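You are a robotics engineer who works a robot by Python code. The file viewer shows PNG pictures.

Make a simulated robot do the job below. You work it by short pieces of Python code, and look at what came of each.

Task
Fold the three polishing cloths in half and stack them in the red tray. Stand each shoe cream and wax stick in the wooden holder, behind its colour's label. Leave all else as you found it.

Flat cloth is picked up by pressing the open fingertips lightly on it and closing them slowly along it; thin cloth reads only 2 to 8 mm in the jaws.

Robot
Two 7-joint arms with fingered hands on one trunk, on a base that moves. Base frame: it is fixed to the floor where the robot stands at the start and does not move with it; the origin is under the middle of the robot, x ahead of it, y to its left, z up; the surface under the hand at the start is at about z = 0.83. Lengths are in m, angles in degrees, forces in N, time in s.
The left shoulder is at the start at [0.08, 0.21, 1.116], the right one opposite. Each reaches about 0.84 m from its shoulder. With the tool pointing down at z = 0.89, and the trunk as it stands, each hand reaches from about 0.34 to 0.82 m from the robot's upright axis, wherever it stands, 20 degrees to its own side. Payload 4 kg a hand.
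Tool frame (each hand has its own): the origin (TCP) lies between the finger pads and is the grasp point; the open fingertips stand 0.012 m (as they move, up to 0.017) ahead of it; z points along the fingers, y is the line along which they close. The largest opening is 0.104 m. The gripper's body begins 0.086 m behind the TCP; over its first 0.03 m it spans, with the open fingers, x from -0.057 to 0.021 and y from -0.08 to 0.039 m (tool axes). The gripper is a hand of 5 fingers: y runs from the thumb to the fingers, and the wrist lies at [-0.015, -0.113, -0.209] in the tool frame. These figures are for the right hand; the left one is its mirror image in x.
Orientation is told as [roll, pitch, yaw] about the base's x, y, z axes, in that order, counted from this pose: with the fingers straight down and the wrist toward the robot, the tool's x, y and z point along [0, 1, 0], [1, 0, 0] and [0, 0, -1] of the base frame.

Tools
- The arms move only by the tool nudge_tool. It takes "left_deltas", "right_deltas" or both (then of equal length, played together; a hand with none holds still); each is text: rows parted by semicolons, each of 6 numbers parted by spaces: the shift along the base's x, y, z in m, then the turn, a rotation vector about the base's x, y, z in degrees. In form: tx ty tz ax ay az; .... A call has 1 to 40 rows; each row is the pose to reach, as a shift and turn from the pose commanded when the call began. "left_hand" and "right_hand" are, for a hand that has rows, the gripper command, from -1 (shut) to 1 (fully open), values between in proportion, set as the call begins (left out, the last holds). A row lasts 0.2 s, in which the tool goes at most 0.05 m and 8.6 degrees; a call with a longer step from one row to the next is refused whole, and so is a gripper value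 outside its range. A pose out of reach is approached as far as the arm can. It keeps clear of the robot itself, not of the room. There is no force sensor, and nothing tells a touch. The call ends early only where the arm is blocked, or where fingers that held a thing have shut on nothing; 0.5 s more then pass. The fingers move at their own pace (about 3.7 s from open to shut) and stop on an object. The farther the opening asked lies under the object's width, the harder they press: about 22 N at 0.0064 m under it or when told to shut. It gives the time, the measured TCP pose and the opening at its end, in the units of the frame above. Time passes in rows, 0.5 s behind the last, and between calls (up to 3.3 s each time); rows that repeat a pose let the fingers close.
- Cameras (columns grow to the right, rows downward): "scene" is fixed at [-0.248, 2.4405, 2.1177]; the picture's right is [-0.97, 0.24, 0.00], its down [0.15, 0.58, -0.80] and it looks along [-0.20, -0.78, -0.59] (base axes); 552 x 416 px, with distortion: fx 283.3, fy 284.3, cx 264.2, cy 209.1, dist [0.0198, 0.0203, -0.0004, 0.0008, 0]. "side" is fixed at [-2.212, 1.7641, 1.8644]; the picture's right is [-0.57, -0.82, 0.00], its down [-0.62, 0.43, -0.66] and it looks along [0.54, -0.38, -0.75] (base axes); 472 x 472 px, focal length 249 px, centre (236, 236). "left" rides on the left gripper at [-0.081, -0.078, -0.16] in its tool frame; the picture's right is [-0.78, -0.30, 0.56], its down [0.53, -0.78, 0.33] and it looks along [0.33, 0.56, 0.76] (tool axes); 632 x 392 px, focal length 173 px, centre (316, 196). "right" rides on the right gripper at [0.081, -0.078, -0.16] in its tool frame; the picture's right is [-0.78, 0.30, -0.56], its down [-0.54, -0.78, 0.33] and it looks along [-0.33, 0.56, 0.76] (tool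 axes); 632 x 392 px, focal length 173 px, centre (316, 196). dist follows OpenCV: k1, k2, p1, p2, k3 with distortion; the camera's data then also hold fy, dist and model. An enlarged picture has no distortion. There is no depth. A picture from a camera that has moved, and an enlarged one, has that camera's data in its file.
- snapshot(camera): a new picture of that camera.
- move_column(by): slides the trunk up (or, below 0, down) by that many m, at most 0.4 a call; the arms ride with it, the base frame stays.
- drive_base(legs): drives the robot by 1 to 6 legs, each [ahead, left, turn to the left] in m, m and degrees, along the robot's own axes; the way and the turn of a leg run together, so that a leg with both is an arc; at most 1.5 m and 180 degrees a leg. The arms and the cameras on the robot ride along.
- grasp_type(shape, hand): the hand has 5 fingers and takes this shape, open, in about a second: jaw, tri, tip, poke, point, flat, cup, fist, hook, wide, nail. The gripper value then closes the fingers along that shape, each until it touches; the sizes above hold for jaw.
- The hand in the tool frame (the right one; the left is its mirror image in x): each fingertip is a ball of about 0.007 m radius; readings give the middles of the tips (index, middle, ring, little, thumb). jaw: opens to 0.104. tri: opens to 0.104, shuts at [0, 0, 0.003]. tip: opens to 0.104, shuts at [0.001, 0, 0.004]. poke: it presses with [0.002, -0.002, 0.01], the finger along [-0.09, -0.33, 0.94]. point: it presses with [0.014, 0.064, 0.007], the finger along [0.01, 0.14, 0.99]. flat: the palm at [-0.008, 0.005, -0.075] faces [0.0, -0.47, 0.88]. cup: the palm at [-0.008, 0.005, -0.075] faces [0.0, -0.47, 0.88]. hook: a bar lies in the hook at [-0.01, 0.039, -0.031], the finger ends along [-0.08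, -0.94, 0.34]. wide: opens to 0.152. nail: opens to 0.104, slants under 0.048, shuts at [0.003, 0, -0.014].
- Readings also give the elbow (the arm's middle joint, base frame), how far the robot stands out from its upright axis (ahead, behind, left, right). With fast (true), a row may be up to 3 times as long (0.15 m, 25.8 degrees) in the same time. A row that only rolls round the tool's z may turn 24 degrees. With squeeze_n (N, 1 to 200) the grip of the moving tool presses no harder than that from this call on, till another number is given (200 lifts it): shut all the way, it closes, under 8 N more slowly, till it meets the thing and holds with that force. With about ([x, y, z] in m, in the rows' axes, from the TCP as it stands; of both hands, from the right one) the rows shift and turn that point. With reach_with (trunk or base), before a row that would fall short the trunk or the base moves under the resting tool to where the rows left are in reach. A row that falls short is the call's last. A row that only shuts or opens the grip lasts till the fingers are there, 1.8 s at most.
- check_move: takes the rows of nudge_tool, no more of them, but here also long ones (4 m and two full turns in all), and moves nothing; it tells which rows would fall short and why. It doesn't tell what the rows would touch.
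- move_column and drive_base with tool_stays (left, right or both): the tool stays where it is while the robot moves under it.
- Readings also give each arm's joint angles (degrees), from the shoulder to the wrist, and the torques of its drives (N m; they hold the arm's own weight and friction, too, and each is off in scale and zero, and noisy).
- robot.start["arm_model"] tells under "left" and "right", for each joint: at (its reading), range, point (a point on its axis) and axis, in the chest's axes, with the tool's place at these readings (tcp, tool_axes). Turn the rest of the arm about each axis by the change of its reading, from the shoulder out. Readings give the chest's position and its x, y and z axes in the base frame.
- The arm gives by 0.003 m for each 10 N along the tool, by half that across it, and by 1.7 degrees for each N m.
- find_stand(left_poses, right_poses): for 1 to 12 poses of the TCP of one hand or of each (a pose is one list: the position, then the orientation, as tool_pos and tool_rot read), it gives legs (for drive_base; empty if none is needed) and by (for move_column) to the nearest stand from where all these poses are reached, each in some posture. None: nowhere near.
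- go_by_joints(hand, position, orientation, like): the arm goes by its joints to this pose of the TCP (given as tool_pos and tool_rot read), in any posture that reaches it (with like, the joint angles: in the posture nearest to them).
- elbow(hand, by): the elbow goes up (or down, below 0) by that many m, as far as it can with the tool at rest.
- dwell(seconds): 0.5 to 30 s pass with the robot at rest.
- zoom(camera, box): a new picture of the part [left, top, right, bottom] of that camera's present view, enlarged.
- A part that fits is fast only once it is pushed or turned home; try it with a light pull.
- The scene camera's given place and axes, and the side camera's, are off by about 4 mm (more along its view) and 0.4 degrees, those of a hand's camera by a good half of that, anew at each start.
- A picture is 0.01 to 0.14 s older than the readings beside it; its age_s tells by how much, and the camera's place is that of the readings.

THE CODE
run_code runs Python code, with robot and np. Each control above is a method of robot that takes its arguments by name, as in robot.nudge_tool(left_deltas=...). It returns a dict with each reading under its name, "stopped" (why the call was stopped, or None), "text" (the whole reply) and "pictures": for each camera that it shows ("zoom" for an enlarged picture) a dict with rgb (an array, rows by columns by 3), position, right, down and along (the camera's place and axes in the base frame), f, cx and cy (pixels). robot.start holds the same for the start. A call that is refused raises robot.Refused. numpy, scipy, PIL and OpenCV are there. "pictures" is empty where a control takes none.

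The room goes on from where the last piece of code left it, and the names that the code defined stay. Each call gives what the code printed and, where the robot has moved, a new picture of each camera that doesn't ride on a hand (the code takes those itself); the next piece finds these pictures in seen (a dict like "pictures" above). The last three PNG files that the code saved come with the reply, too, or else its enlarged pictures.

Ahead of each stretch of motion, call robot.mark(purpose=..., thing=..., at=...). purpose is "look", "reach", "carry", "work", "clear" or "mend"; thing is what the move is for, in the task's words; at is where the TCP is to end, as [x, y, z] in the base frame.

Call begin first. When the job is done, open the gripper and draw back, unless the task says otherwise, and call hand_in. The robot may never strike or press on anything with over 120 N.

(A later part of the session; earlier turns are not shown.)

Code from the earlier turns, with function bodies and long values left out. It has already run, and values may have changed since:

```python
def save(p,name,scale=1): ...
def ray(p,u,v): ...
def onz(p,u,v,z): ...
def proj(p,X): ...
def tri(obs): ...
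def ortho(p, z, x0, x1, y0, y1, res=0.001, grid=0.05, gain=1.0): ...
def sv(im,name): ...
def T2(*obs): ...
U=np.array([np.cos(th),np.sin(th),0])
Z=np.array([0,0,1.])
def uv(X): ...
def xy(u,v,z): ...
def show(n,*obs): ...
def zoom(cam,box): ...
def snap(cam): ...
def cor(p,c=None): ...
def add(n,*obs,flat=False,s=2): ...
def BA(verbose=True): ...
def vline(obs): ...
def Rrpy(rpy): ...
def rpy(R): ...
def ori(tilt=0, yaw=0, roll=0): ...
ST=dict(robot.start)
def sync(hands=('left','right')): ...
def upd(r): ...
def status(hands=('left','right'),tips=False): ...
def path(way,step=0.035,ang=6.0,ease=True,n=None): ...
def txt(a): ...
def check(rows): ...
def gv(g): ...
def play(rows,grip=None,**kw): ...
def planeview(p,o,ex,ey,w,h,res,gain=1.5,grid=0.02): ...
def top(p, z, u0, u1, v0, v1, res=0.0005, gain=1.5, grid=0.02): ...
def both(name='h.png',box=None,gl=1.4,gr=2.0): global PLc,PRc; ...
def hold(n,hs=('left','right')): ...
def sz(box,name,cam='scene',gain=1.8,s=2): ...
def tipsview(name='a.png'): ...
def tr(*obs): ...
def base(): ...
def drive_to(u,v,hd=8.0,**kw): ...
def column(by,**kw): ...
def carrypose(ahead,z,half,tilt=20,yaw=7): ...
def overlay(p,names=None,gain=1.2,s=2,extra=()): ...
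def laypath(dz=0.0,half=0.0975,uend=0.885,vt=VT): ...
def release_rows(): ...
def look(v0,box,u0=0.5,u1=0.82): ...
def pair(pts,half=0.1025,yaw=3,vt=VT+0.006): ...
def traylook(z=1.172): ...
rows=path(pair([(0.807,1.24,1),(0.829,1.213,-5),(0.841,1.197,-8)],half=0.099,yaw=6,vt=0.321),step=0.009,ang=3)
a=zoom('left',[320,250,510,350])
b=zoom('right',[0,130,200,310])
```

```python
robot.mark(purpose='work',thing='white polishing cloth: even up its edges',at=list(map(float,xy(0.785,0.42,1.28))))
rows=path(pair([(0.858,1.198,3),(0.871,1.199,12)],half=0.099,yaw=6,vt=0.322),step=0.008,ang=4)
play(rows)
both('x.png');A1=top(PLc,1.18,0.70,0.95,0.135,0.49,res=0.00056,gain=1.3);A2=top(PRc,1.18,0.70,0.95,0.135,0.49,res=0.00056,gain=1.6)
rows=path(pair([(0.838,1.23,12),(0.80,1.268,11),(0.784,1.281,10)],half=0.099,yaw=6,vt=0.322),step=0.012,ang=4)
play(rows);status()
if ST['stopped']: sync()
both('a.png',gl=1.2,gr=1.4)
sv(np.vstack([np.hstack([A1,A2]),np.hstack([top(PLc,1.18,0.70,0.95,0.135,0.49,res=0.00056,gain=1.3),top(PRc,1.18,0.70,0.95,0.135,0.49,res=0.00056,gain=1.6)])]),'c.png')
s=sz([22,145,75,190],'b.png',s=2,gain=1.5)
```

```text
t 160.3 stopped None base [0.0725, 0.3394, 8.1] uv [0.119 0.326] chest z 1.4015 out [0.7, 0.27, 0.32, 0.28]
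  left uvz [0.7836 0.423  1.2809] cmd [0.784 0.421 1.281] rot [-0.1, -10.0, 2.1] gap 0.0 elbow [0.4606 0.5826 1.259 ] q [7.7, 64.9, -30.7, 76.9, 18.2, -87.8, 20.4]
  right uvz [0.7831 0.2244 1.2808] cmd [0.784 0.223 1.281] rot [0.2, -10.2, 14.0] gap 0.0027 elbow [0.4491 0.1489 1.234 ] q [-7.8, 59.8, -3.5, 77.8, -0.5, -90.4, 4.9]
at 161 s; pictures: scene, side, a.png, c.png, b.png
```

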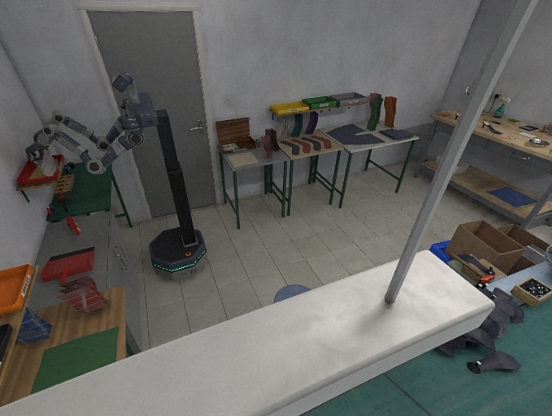

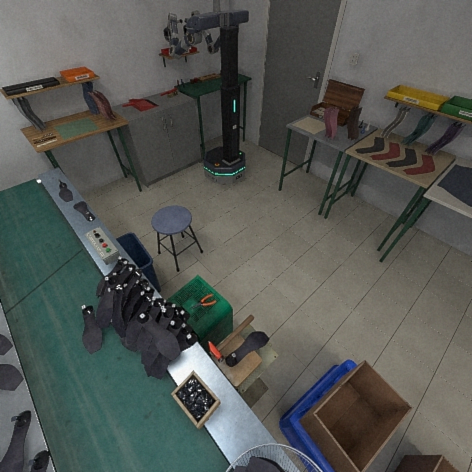

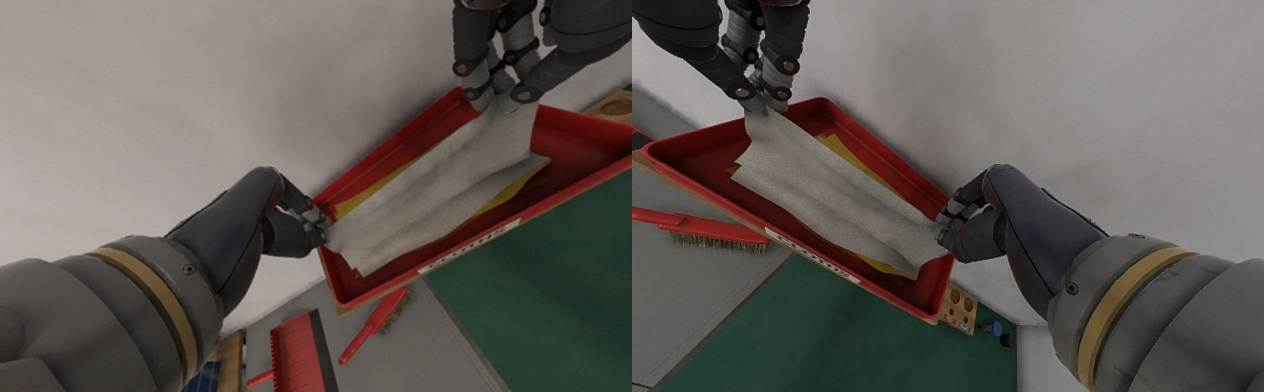

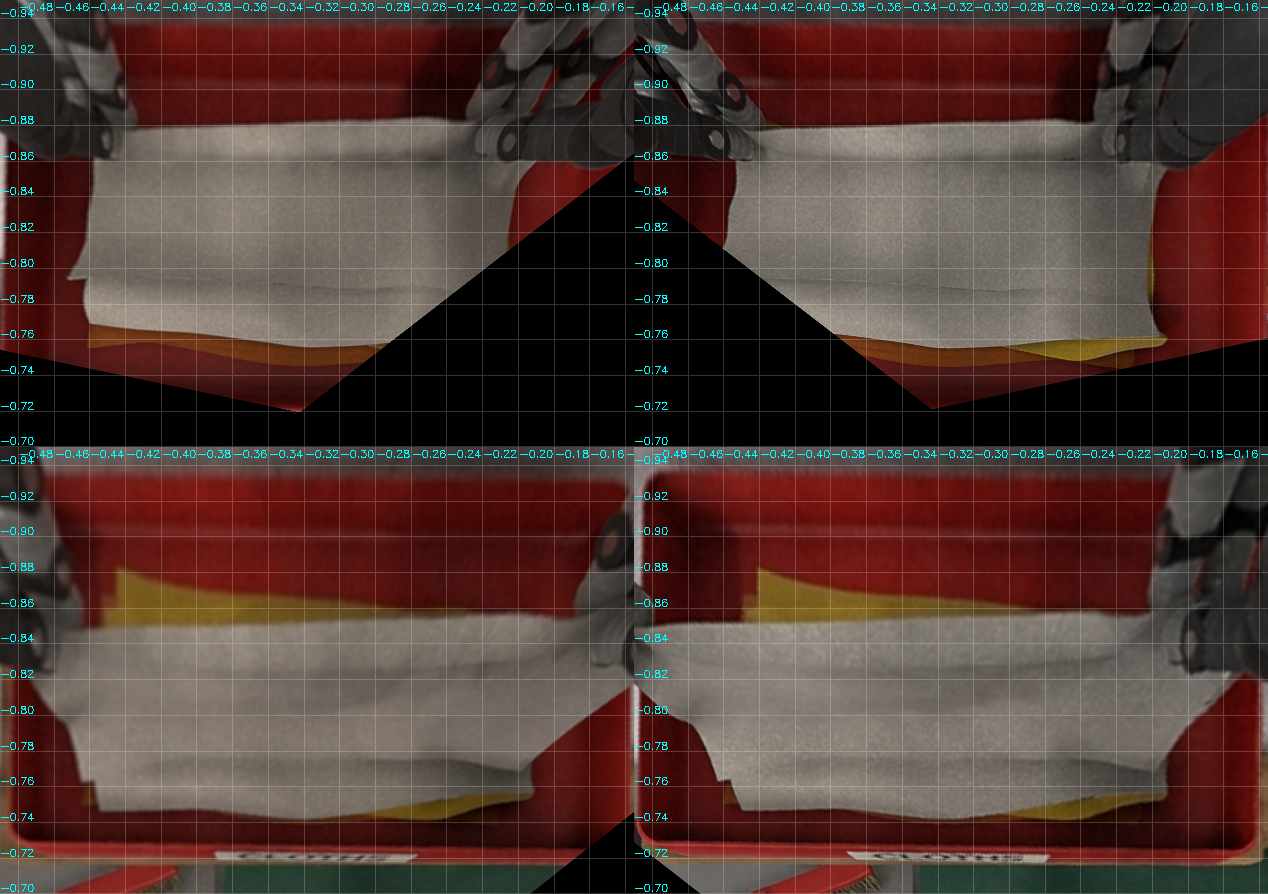

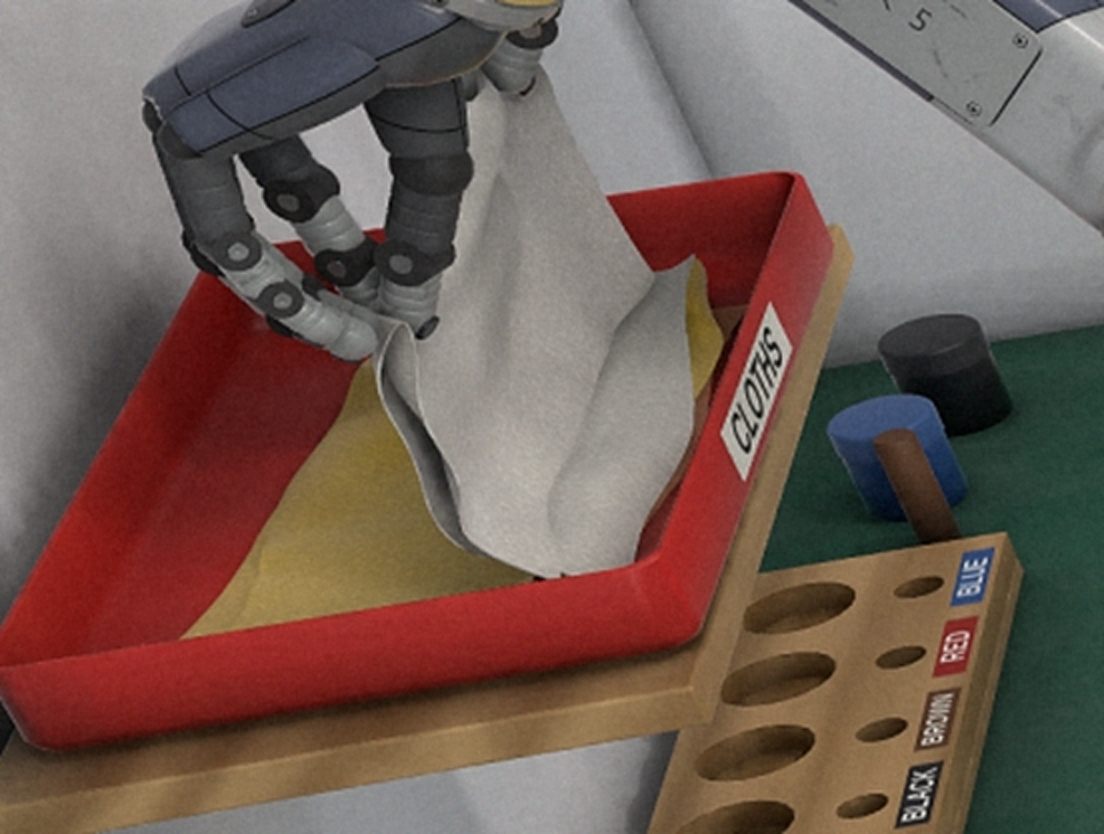

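```python
rows=path(pair([(0.779,1.295,7),(0.768,1.297,4)],half=0.099,yaw=6,vt=0.322),step=0.008,ang=4)
play(rows);status()
if ST['stopped']: sync()
both('a.png',gl=1.2,gr=1.4)
sv(np.hstack([top(PLc,1.185,0.70,0.95,0.135,0.49,res=0.00056,gain=1.3),top(PRc,1.185,0.70,0.95,0.135,0.49,res=0.00056,gain=1.6)]),'c.png')
s=sz([32,148,72,185],'b.png',s=2,gain=1.5)
```

```text
t 161.9 stopped None base [0.0725, 0.3394, 8.1] uv [0.119 0.326] chest z 1.4015 out [0.69, 0.27, 0.32, 0.28]
  left uvz [0.7676 0.4228 1.2966] cmd [0.768 0.421 1.297] rot [-0.2, -4.0, 2.0] gap 0.0 elbow [0.4729 0.5768 1.281 ] q [6.3, 69.6, -29.1, 74.0, 21.3, -95.7, 19.9]
  right uvz [0.7676 0.2244 1.2969] cmd [0.768 0.223 1.297] rot [-0.1, -3.9, 14.1] gap 0.0027 elbow [0.4638 0.1529 1.258 ] q [-8.2, 65.3, -3.4, 74.5, -0.2, -98.8, 4.8]
at 162 s; pictures: scene, side, a.png, c.png, b.png
```

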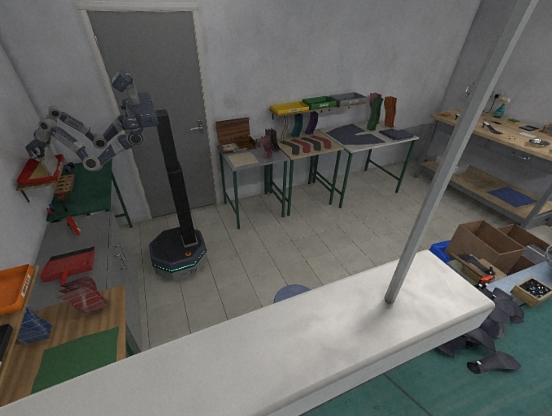

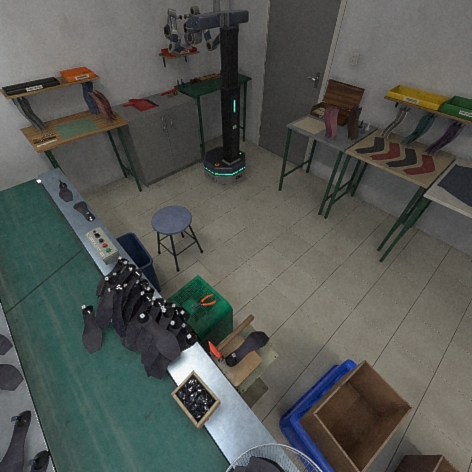

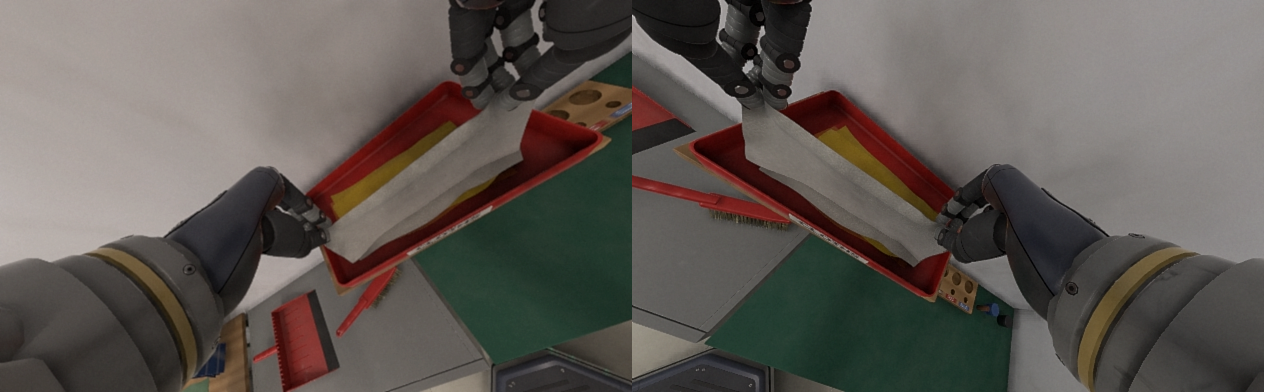

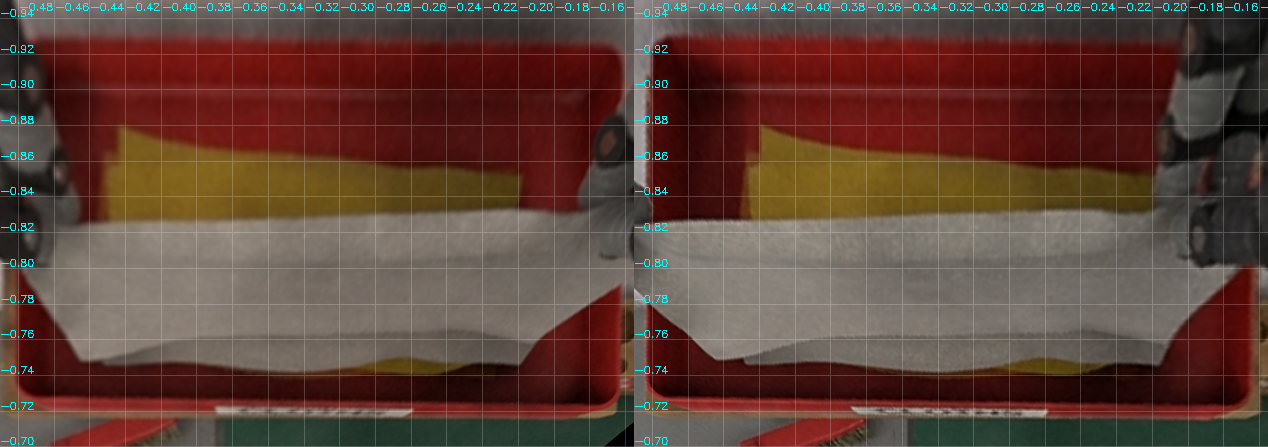

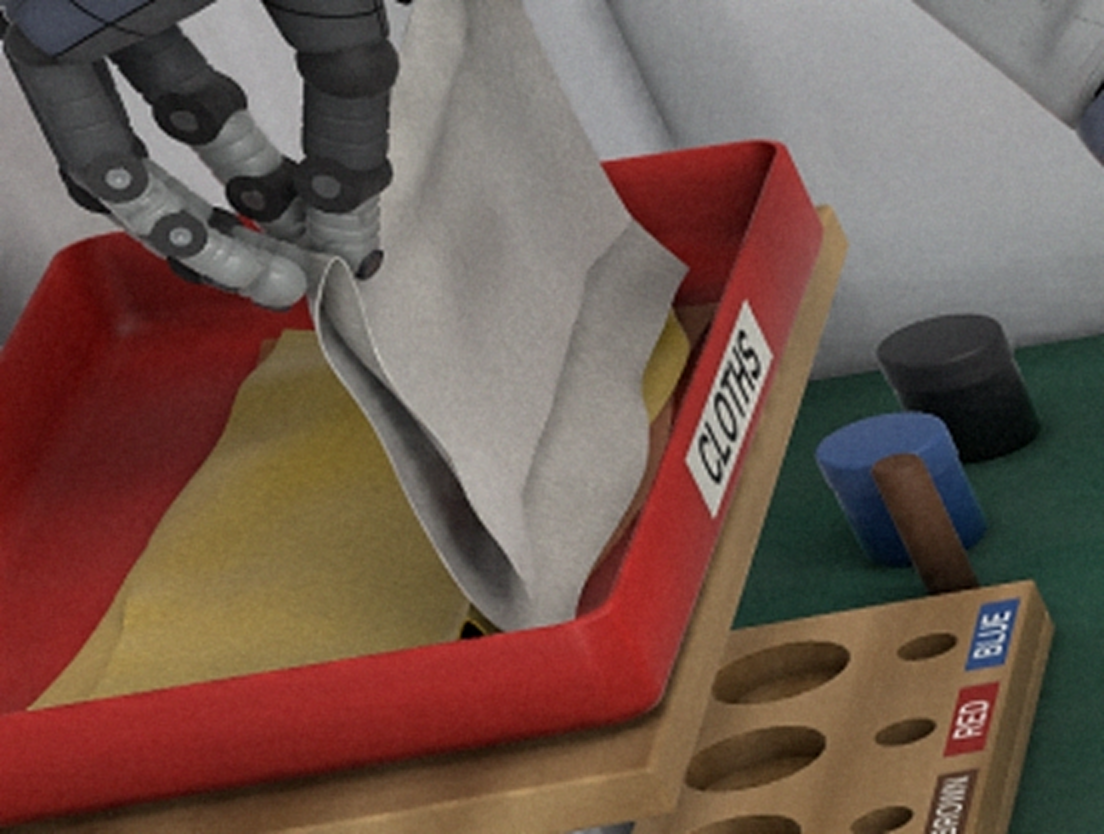

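```python
robot.mark(purpose='carry',thing='folded white polishing cloth onto the stack',at=list(map(float,xy(0.836,0.42,1.195))))
rows=path(pair([(0.765,1.279,4),(0.773,1.26,3),(0.798,1.231,-1),(0.822,1.207,-5),(0.835,1.196,-7)],half=0.099,yaw=6,vt=0.322),step=0.009,ang=4)
play(rows);status()
if ST['stopped']: sync()
s=traylook(1.18)
```

```text
t 165.8 stopped None base [0.0725, 0.3394, 8.1] uv [0.119 0.326] chest z 1.4015 out [0.77, 0.27, 0.29, 0.28]
  left uvz [0.8349 0.4223 1.1958] cmd [0.835 0.421 1.196] rot [-0.3, 7.0, 2.0] gap 0.0 elbow [0.4845 0.5449 1.304 ] q [-0.1, 74.4, -28.4, 39.5, 22.9, -79.7, 12.2]
  right uvz [0.8349 0.2242 1.1955] cmd [0.835 0.223 1.196] rot [0.2, 7.0, 14.3] gap 0.0027 elbow [0.4779 0.153  1.288 ] q [-7.6, 71.6, -2.6, 40.5, 1.1, -81.9, 3.2]
at 166 s; pictures: scene, side, a.png, c.png, b.png
```

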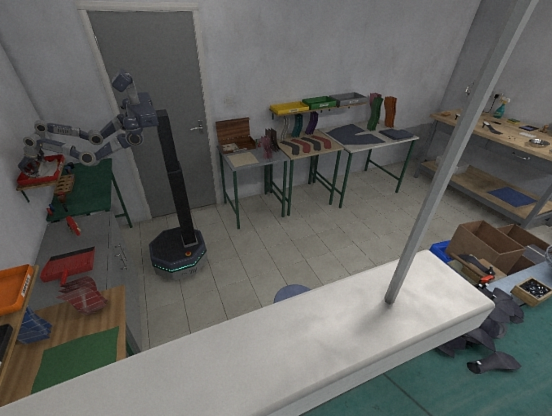

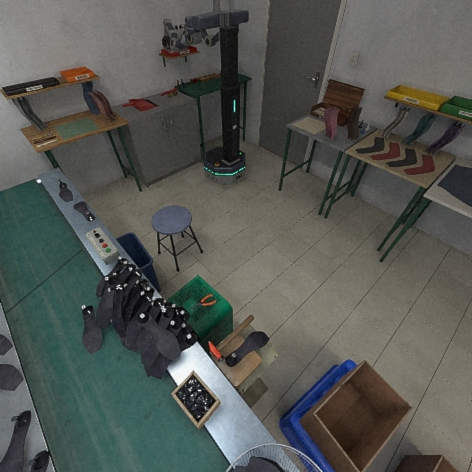

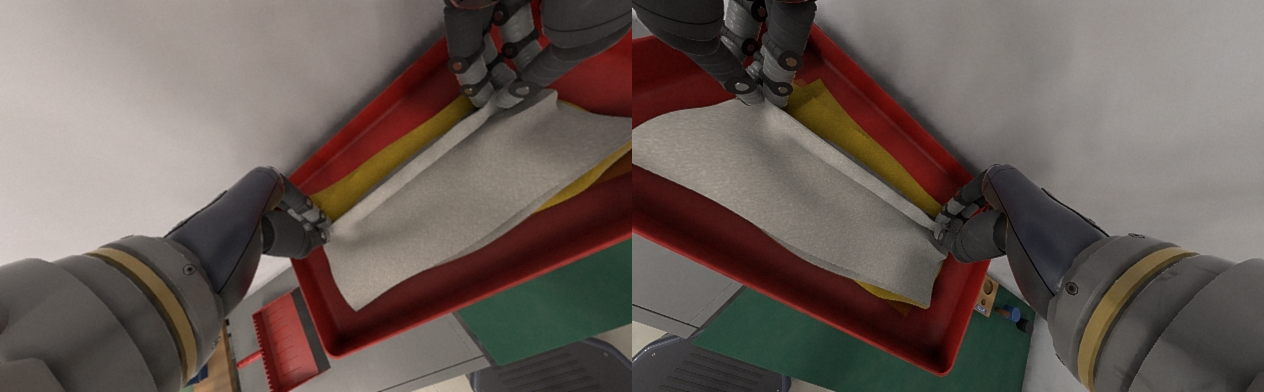

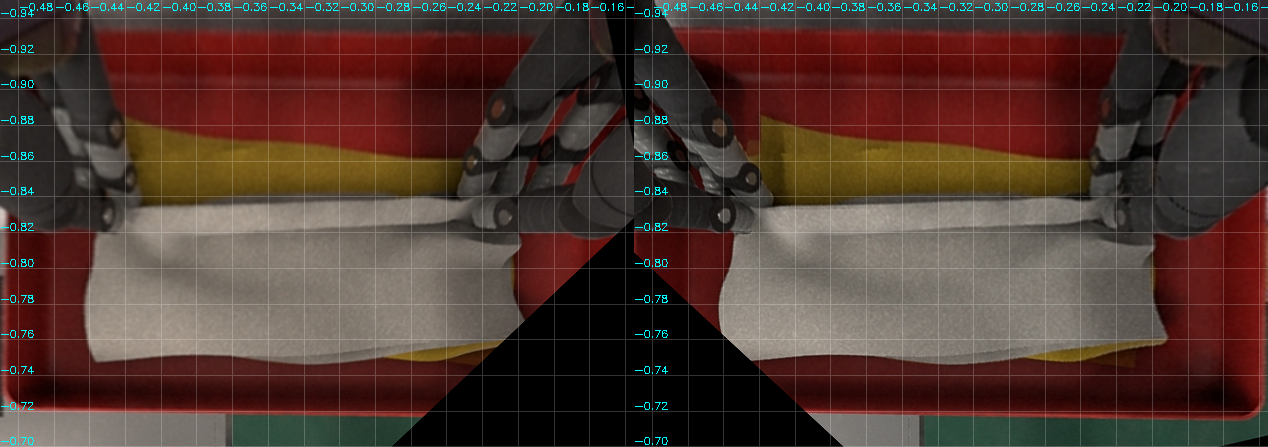

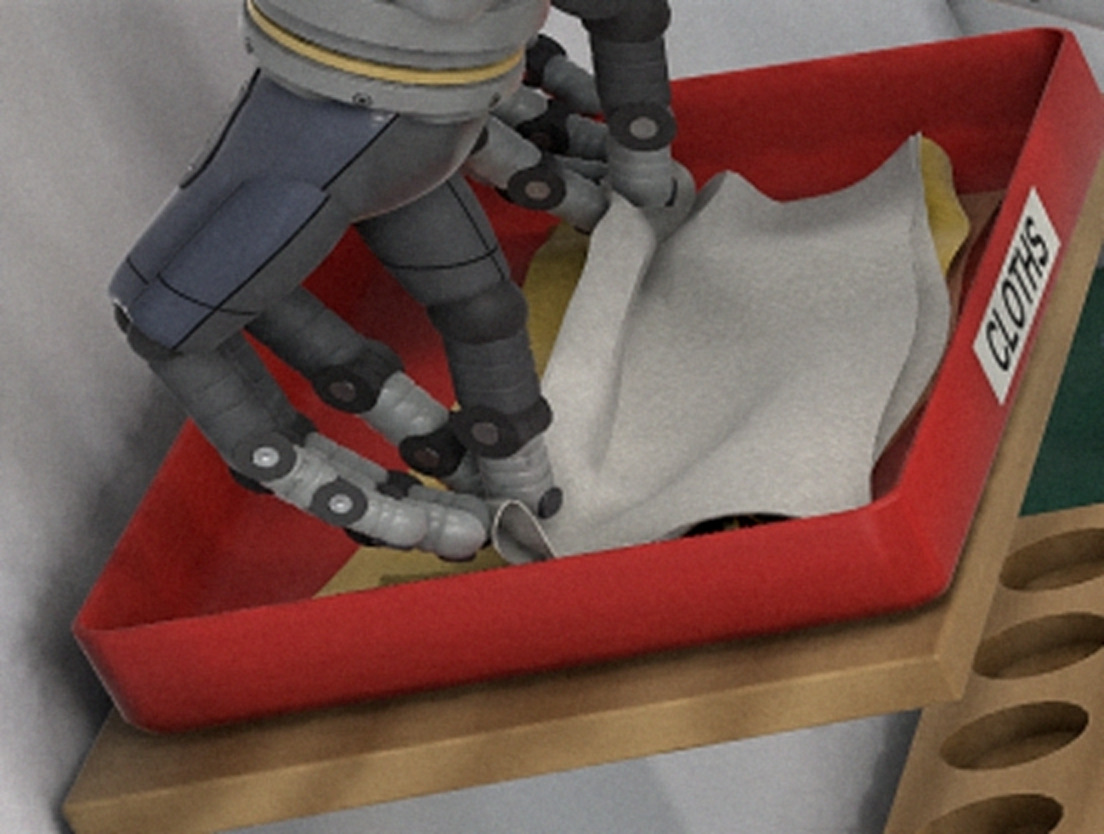

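```python
import inspect
status(['left','right'],True)
both('b.png')
```

```text
t 165.8 stopped None base [0.0725, 0.3394, 8.1] uv [0.119 0.326] chest z 1.4015 out [0.77, 0.27, 0.29, 0.28]
  left uvz [0.8349 0.4223 1.1958] cmd [0.835 0.421 1.196] rot [-0.3, 7.0, 2.0] gap 0.0 elbow [0.4845 0.5449 1.304 ] q [-0.1, 74.4, -28.4, 39.5, 22.9, -79.7, 12.2]
    tips [[-0.0071, 0.0032, 0.0036], [0.0115, 0.003, 0.0039], [0.0276, -0.0012, 0.0], [0.043, 0.0019, -0.0127], [0.0008, -0.0084, 0.0035]]
    tip low z [1.1849 1.1845 1.1888 1.201  1.1863] tq [1.05, 14.8, 1.46, 4.12, -0.58, 0.36, 0.0]
  right uvz [0.8349 0.2242 1.1955] cmd [0.835 0.223 1.196] rot [0.2, 7.0, 14.3] gap 0.0027 elbow [0.4779 0.153  1.288 ] q [-7.6, 71.6, -2.6, 40.5, 1.1, -81.9, 3.2]
    tips [[0.0059, 0.0063, 0.0039], [-0.0103, 0.0067, 0.0027], [-0.0272, 0.001, 0.0013], [-0.043, 0.0027, -0.0133], [0.0016, -0.0071, 0.0024]]
    tip low z [1.1839 1.185  1.187  1.2012 1.187 ] tq [0.52, 16.66, 0.39, 4.5, -0.51, 0.82, -0.07]
at 166 s; pictures: b.png
```

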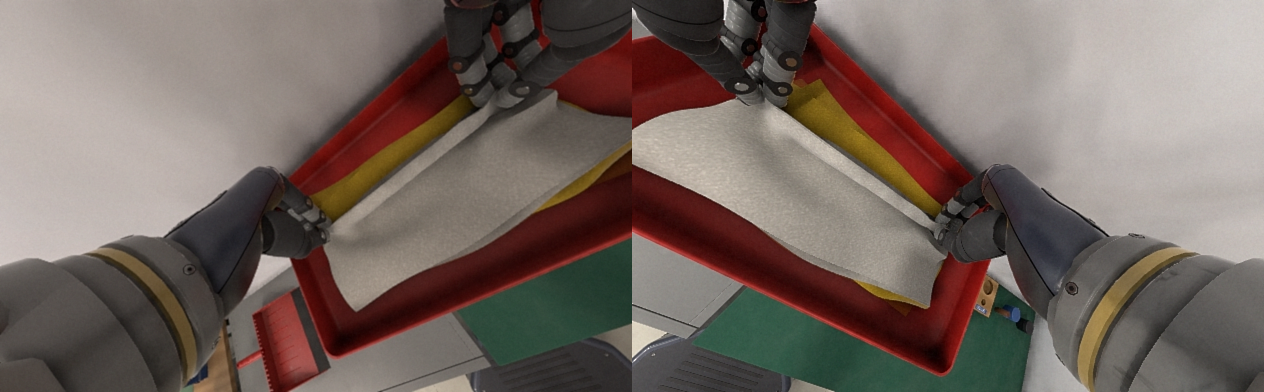

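```python
traylook(1.176);
```

```text
at 166 s; pictures: a.png, c.png, b.png
```

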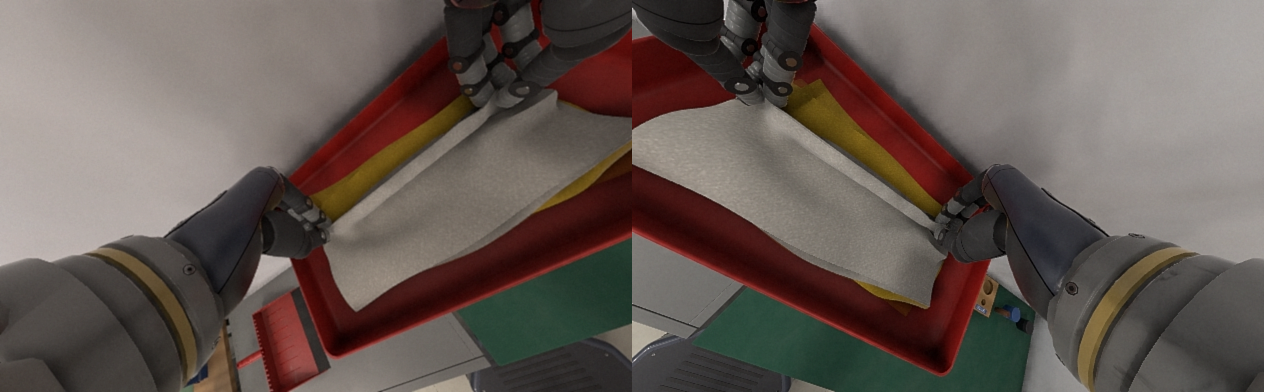

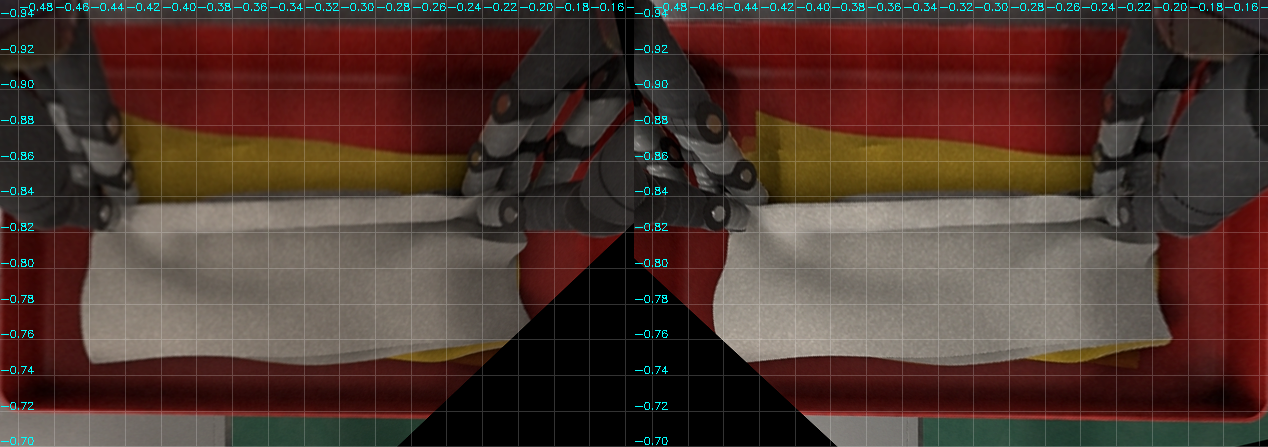

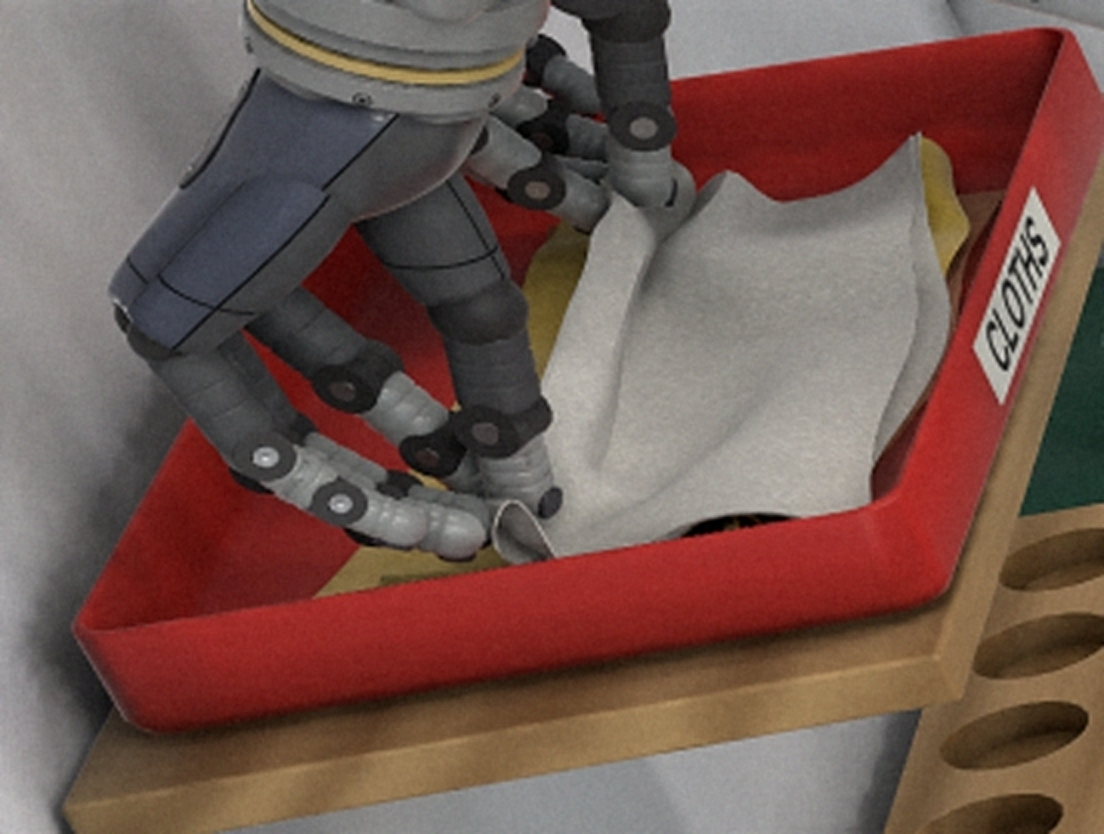

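```python
robot.mark(purpose='work',thing='white polishing cloth',at=list(map(float,xy(0.851,0.322,1.195))))
rows=path(pair([(0.851,1.195,-7)],half=0.099,yaw=6,vt=0.322),step=0.006)
play(rows);status()
traylook(1.176);
```

```text
t 167.2 stopped None base [0.0725, 0.3394, 8.1] uv [0.119 0.326] chest z 1.4015 out [0.78, 0.27, 0.28, 0.28]
  left uvz [0.8514 0.4226 1.1944] cmd [0.851 0.421 1.195] rot [-0.2, 7.0, 2.0] gap 0.0 elbow [0.4904 0.536  1.322 ] q [-2.0, 78.0, -27.9, 31.0, 23.2, -75.7, 10.3]
  right uvz [0.851  0.2245 1.1947] cmd [0.851 0.223 1.195] rot [0.2, 7.1, 14.3] gap 0.0027 elbow [0.4852 0.154  1.307 ] q [-7.6, 75.5, -2.5, 32.4, 1.1, -77.8, 2.9]
at 168 s; pictures: scene, side, a.png, c.png, b.png
```

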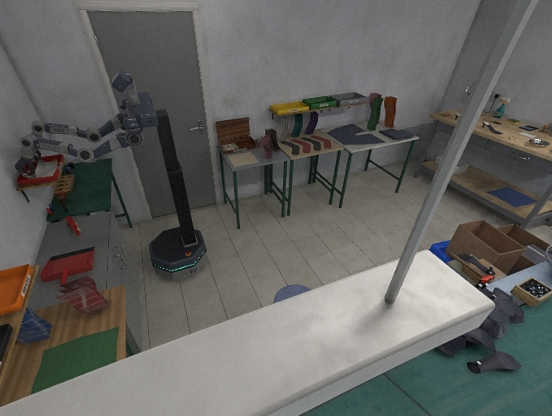

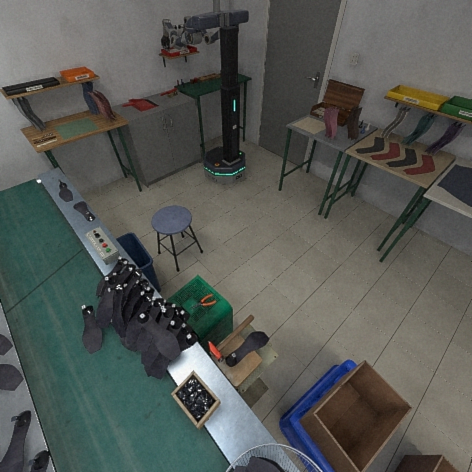

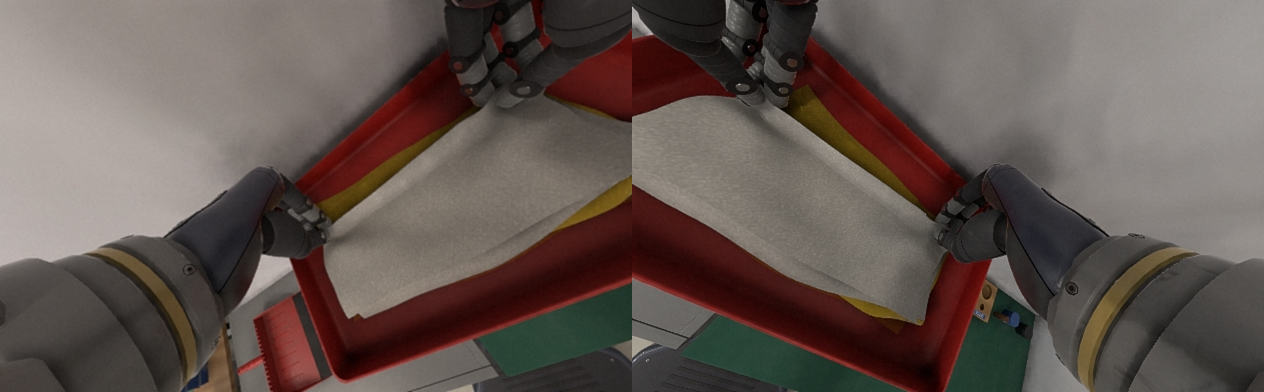

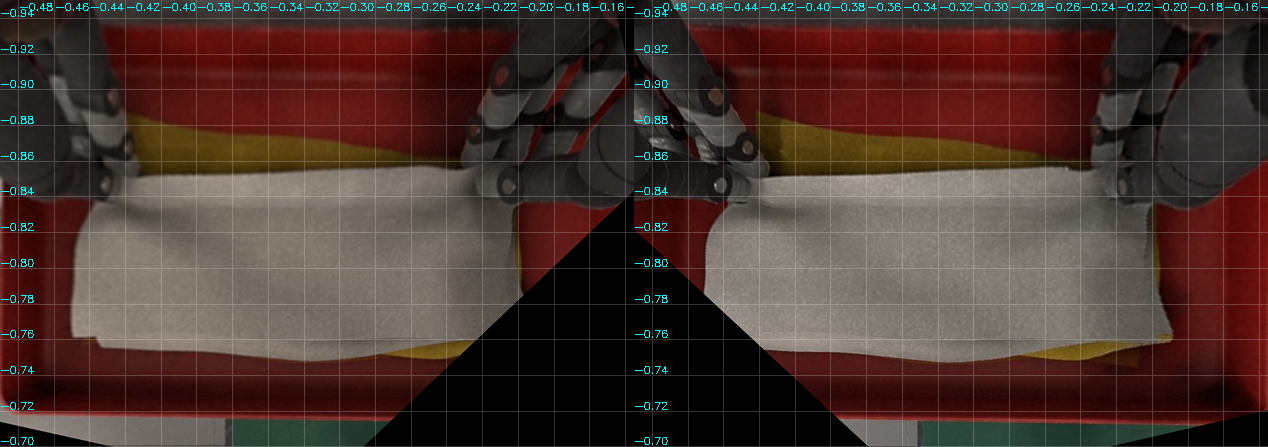

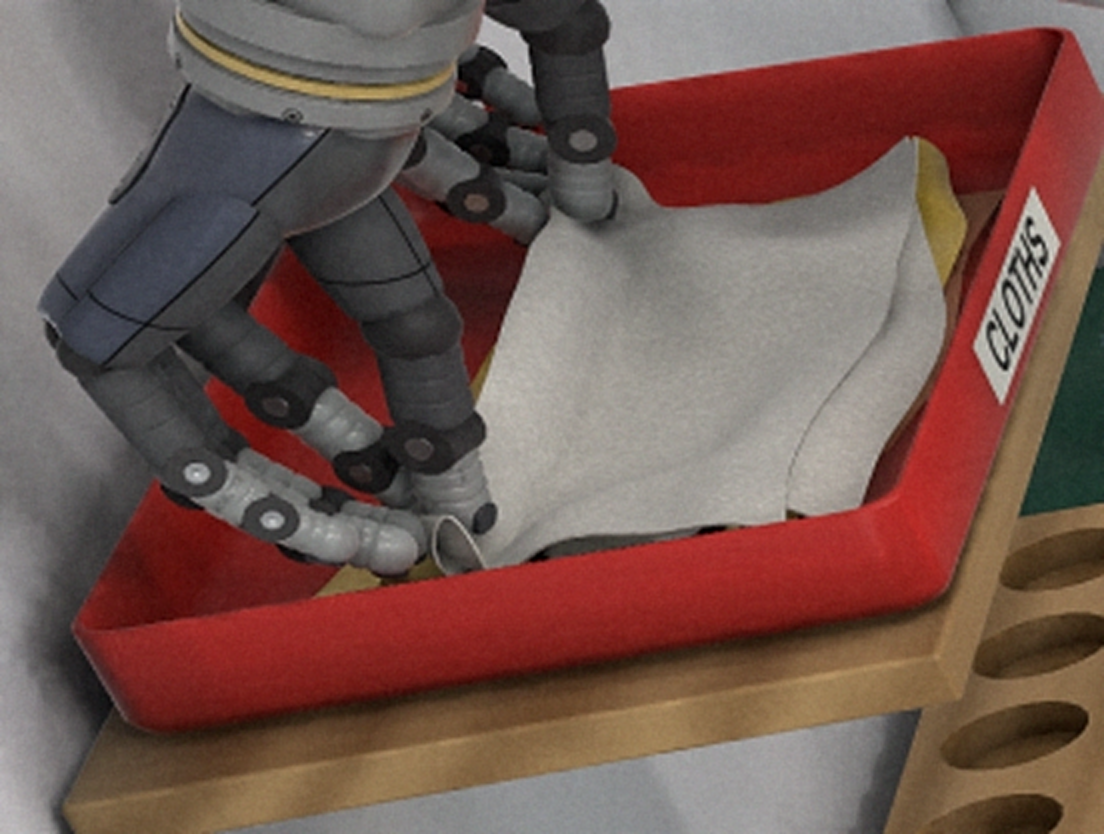

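```python
status(['left','right'],True)
tipsview('a.png')
sz([160,40,198,64],'b.png',cam='side',s=2,gain=1.5);
```

```text
t 167.2 stopped None base [0.0725, 0.3394, 8.1] uv [0.119 0.326] chest z 1.4015 out [0.78, 0.27, 0.28, 0.28]
  left uvz [0.8514 0.4226 1.1944] cmd [0.851 0.421 1.195] rot [-0.2, 7.0, 2.0] gap 0.0 elbow [0.4904 0.536  1.322 ] q [-2.0, 78.0, -27.9, 31.0, 23.2, -75.7, 10.3]
    tips [[-0.0071, 0.0032, 0.0036], [0.0115, 0.003, 0.0039], [0.0276, -0.0012, 0.0], [0.043, 0.0019, -0.0127], [0.0008, -0.0084, 0.0035]]
    tip low z [1.1835 1.1831 1.1875 1.1996 1.1849] tq [0.61, 15.76, 1.64, 3.92, -0.45, 0.43, -0.08]
  right uvz [0.851  0.2245 1.1947] cmd [0.851 0.223 1.195] rot [0.2, 7.1, 14.3] gap 0.0027 elbow [0.4852 0.154  1.307 ] q [-7.6, 75.5, -2.5, 32.4, 1.1, -77.8, 2.9]
    tips [[0.0059, 0.0063, 0.0039], [-0.0103, 0.0067, 0.0027], [-0.0272, 0.001, 0.0013], [-0.043, 0.0027, -0.0133], [0.0016, -0.0071, 0.0024]]
    tip low z [1.1831 1.1842 1.1862 1.2004 1.1862] tq [-0.1, 17.56, -0.18, 4.91, -0.44, 0.83, -0.07]
at 168 s; pictures: a.png, b.png
```

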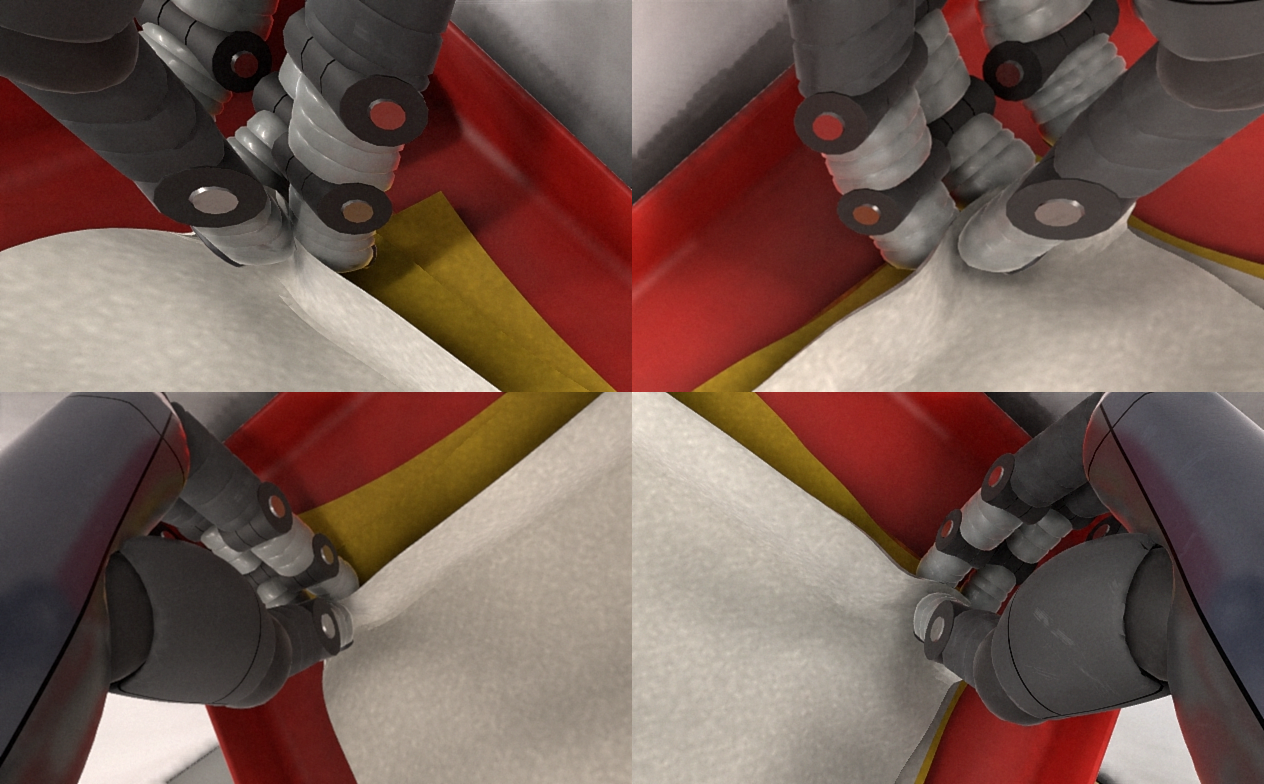

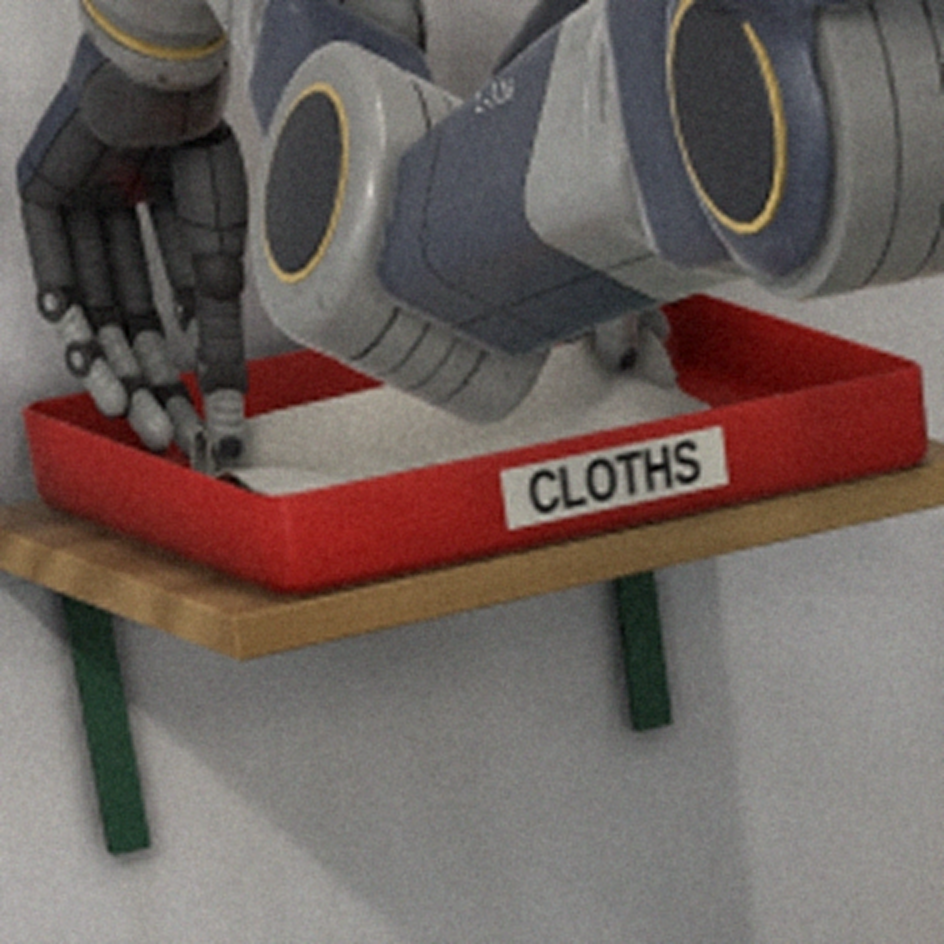

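```python
seq=[(0.001,0.0005),(0.002,0.001),(0.004,0.002),(0.006,0.004),(0.007,0.008),(0.007,0.016),(0.005,0.030),(0.0,0.048),(-0.012,0.064),(-0.022,0.072)]
A=np.array([np.r_[U*a+Z*b,0,0,0] for a,b in seq])
rows={'left':A.copy(),'right':A.copy()}
check(rows)
robot.mark(purpose='clear',thing='white polishing cloth',at=list(map(float,xy(0.829,0.322,1.267))))
play(rows,{'left':0.034,'right':0.034});status()
traylook(1.176);
```

```text
every row is in reach
left fingertips at the last pose, as now bent (base frame): [[0.764, 0.527, 1.263], [0.764, 0.545, 1.262], [0.76, 0.561, 1.267], [0.764, 0.577, 1.279], [0.753, 0.534, 1.264]]
right fingertips at the last pose, as now bent (base frame): [[0.793, 0.345, 1.262], [0.797, 0.328, 1.263], [0.797, 0.312, 1.266], [0.804, 0.297, 1.28], [0.782, 0.337, 1.266]]
t 170.7 stopped None base [0.0725, 0.3394, 8.1] uv [0.119 0.326] chest z 1.4006 out [0.77, 0.27, 0.29, 0.28]
  left uvz [0.8279 0.4227 1.2671] cmd [0.829 0.421 1.267] rot [-0.2, 7.0, 2.0] gap 0.0333 elbow [0.4949 0.5464 1.342 ] q [0.1, 82.1, -29.1, 39.6, 25.7, -86.9, 12.6]
  right uvz [0.8279 0.2245 1.2683] cmd [0.829 0.223 1.267] rot [0.1, 6.9, 14.3] gap 0.033 elbow [0.4904 0.1553 1.326 ] q [-7.8, 79.3, -2.5, 40.6, 1.1, -89.6, 3.2]
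at 171 s; pictures: scene, side, a.png, c.png, b.png
```

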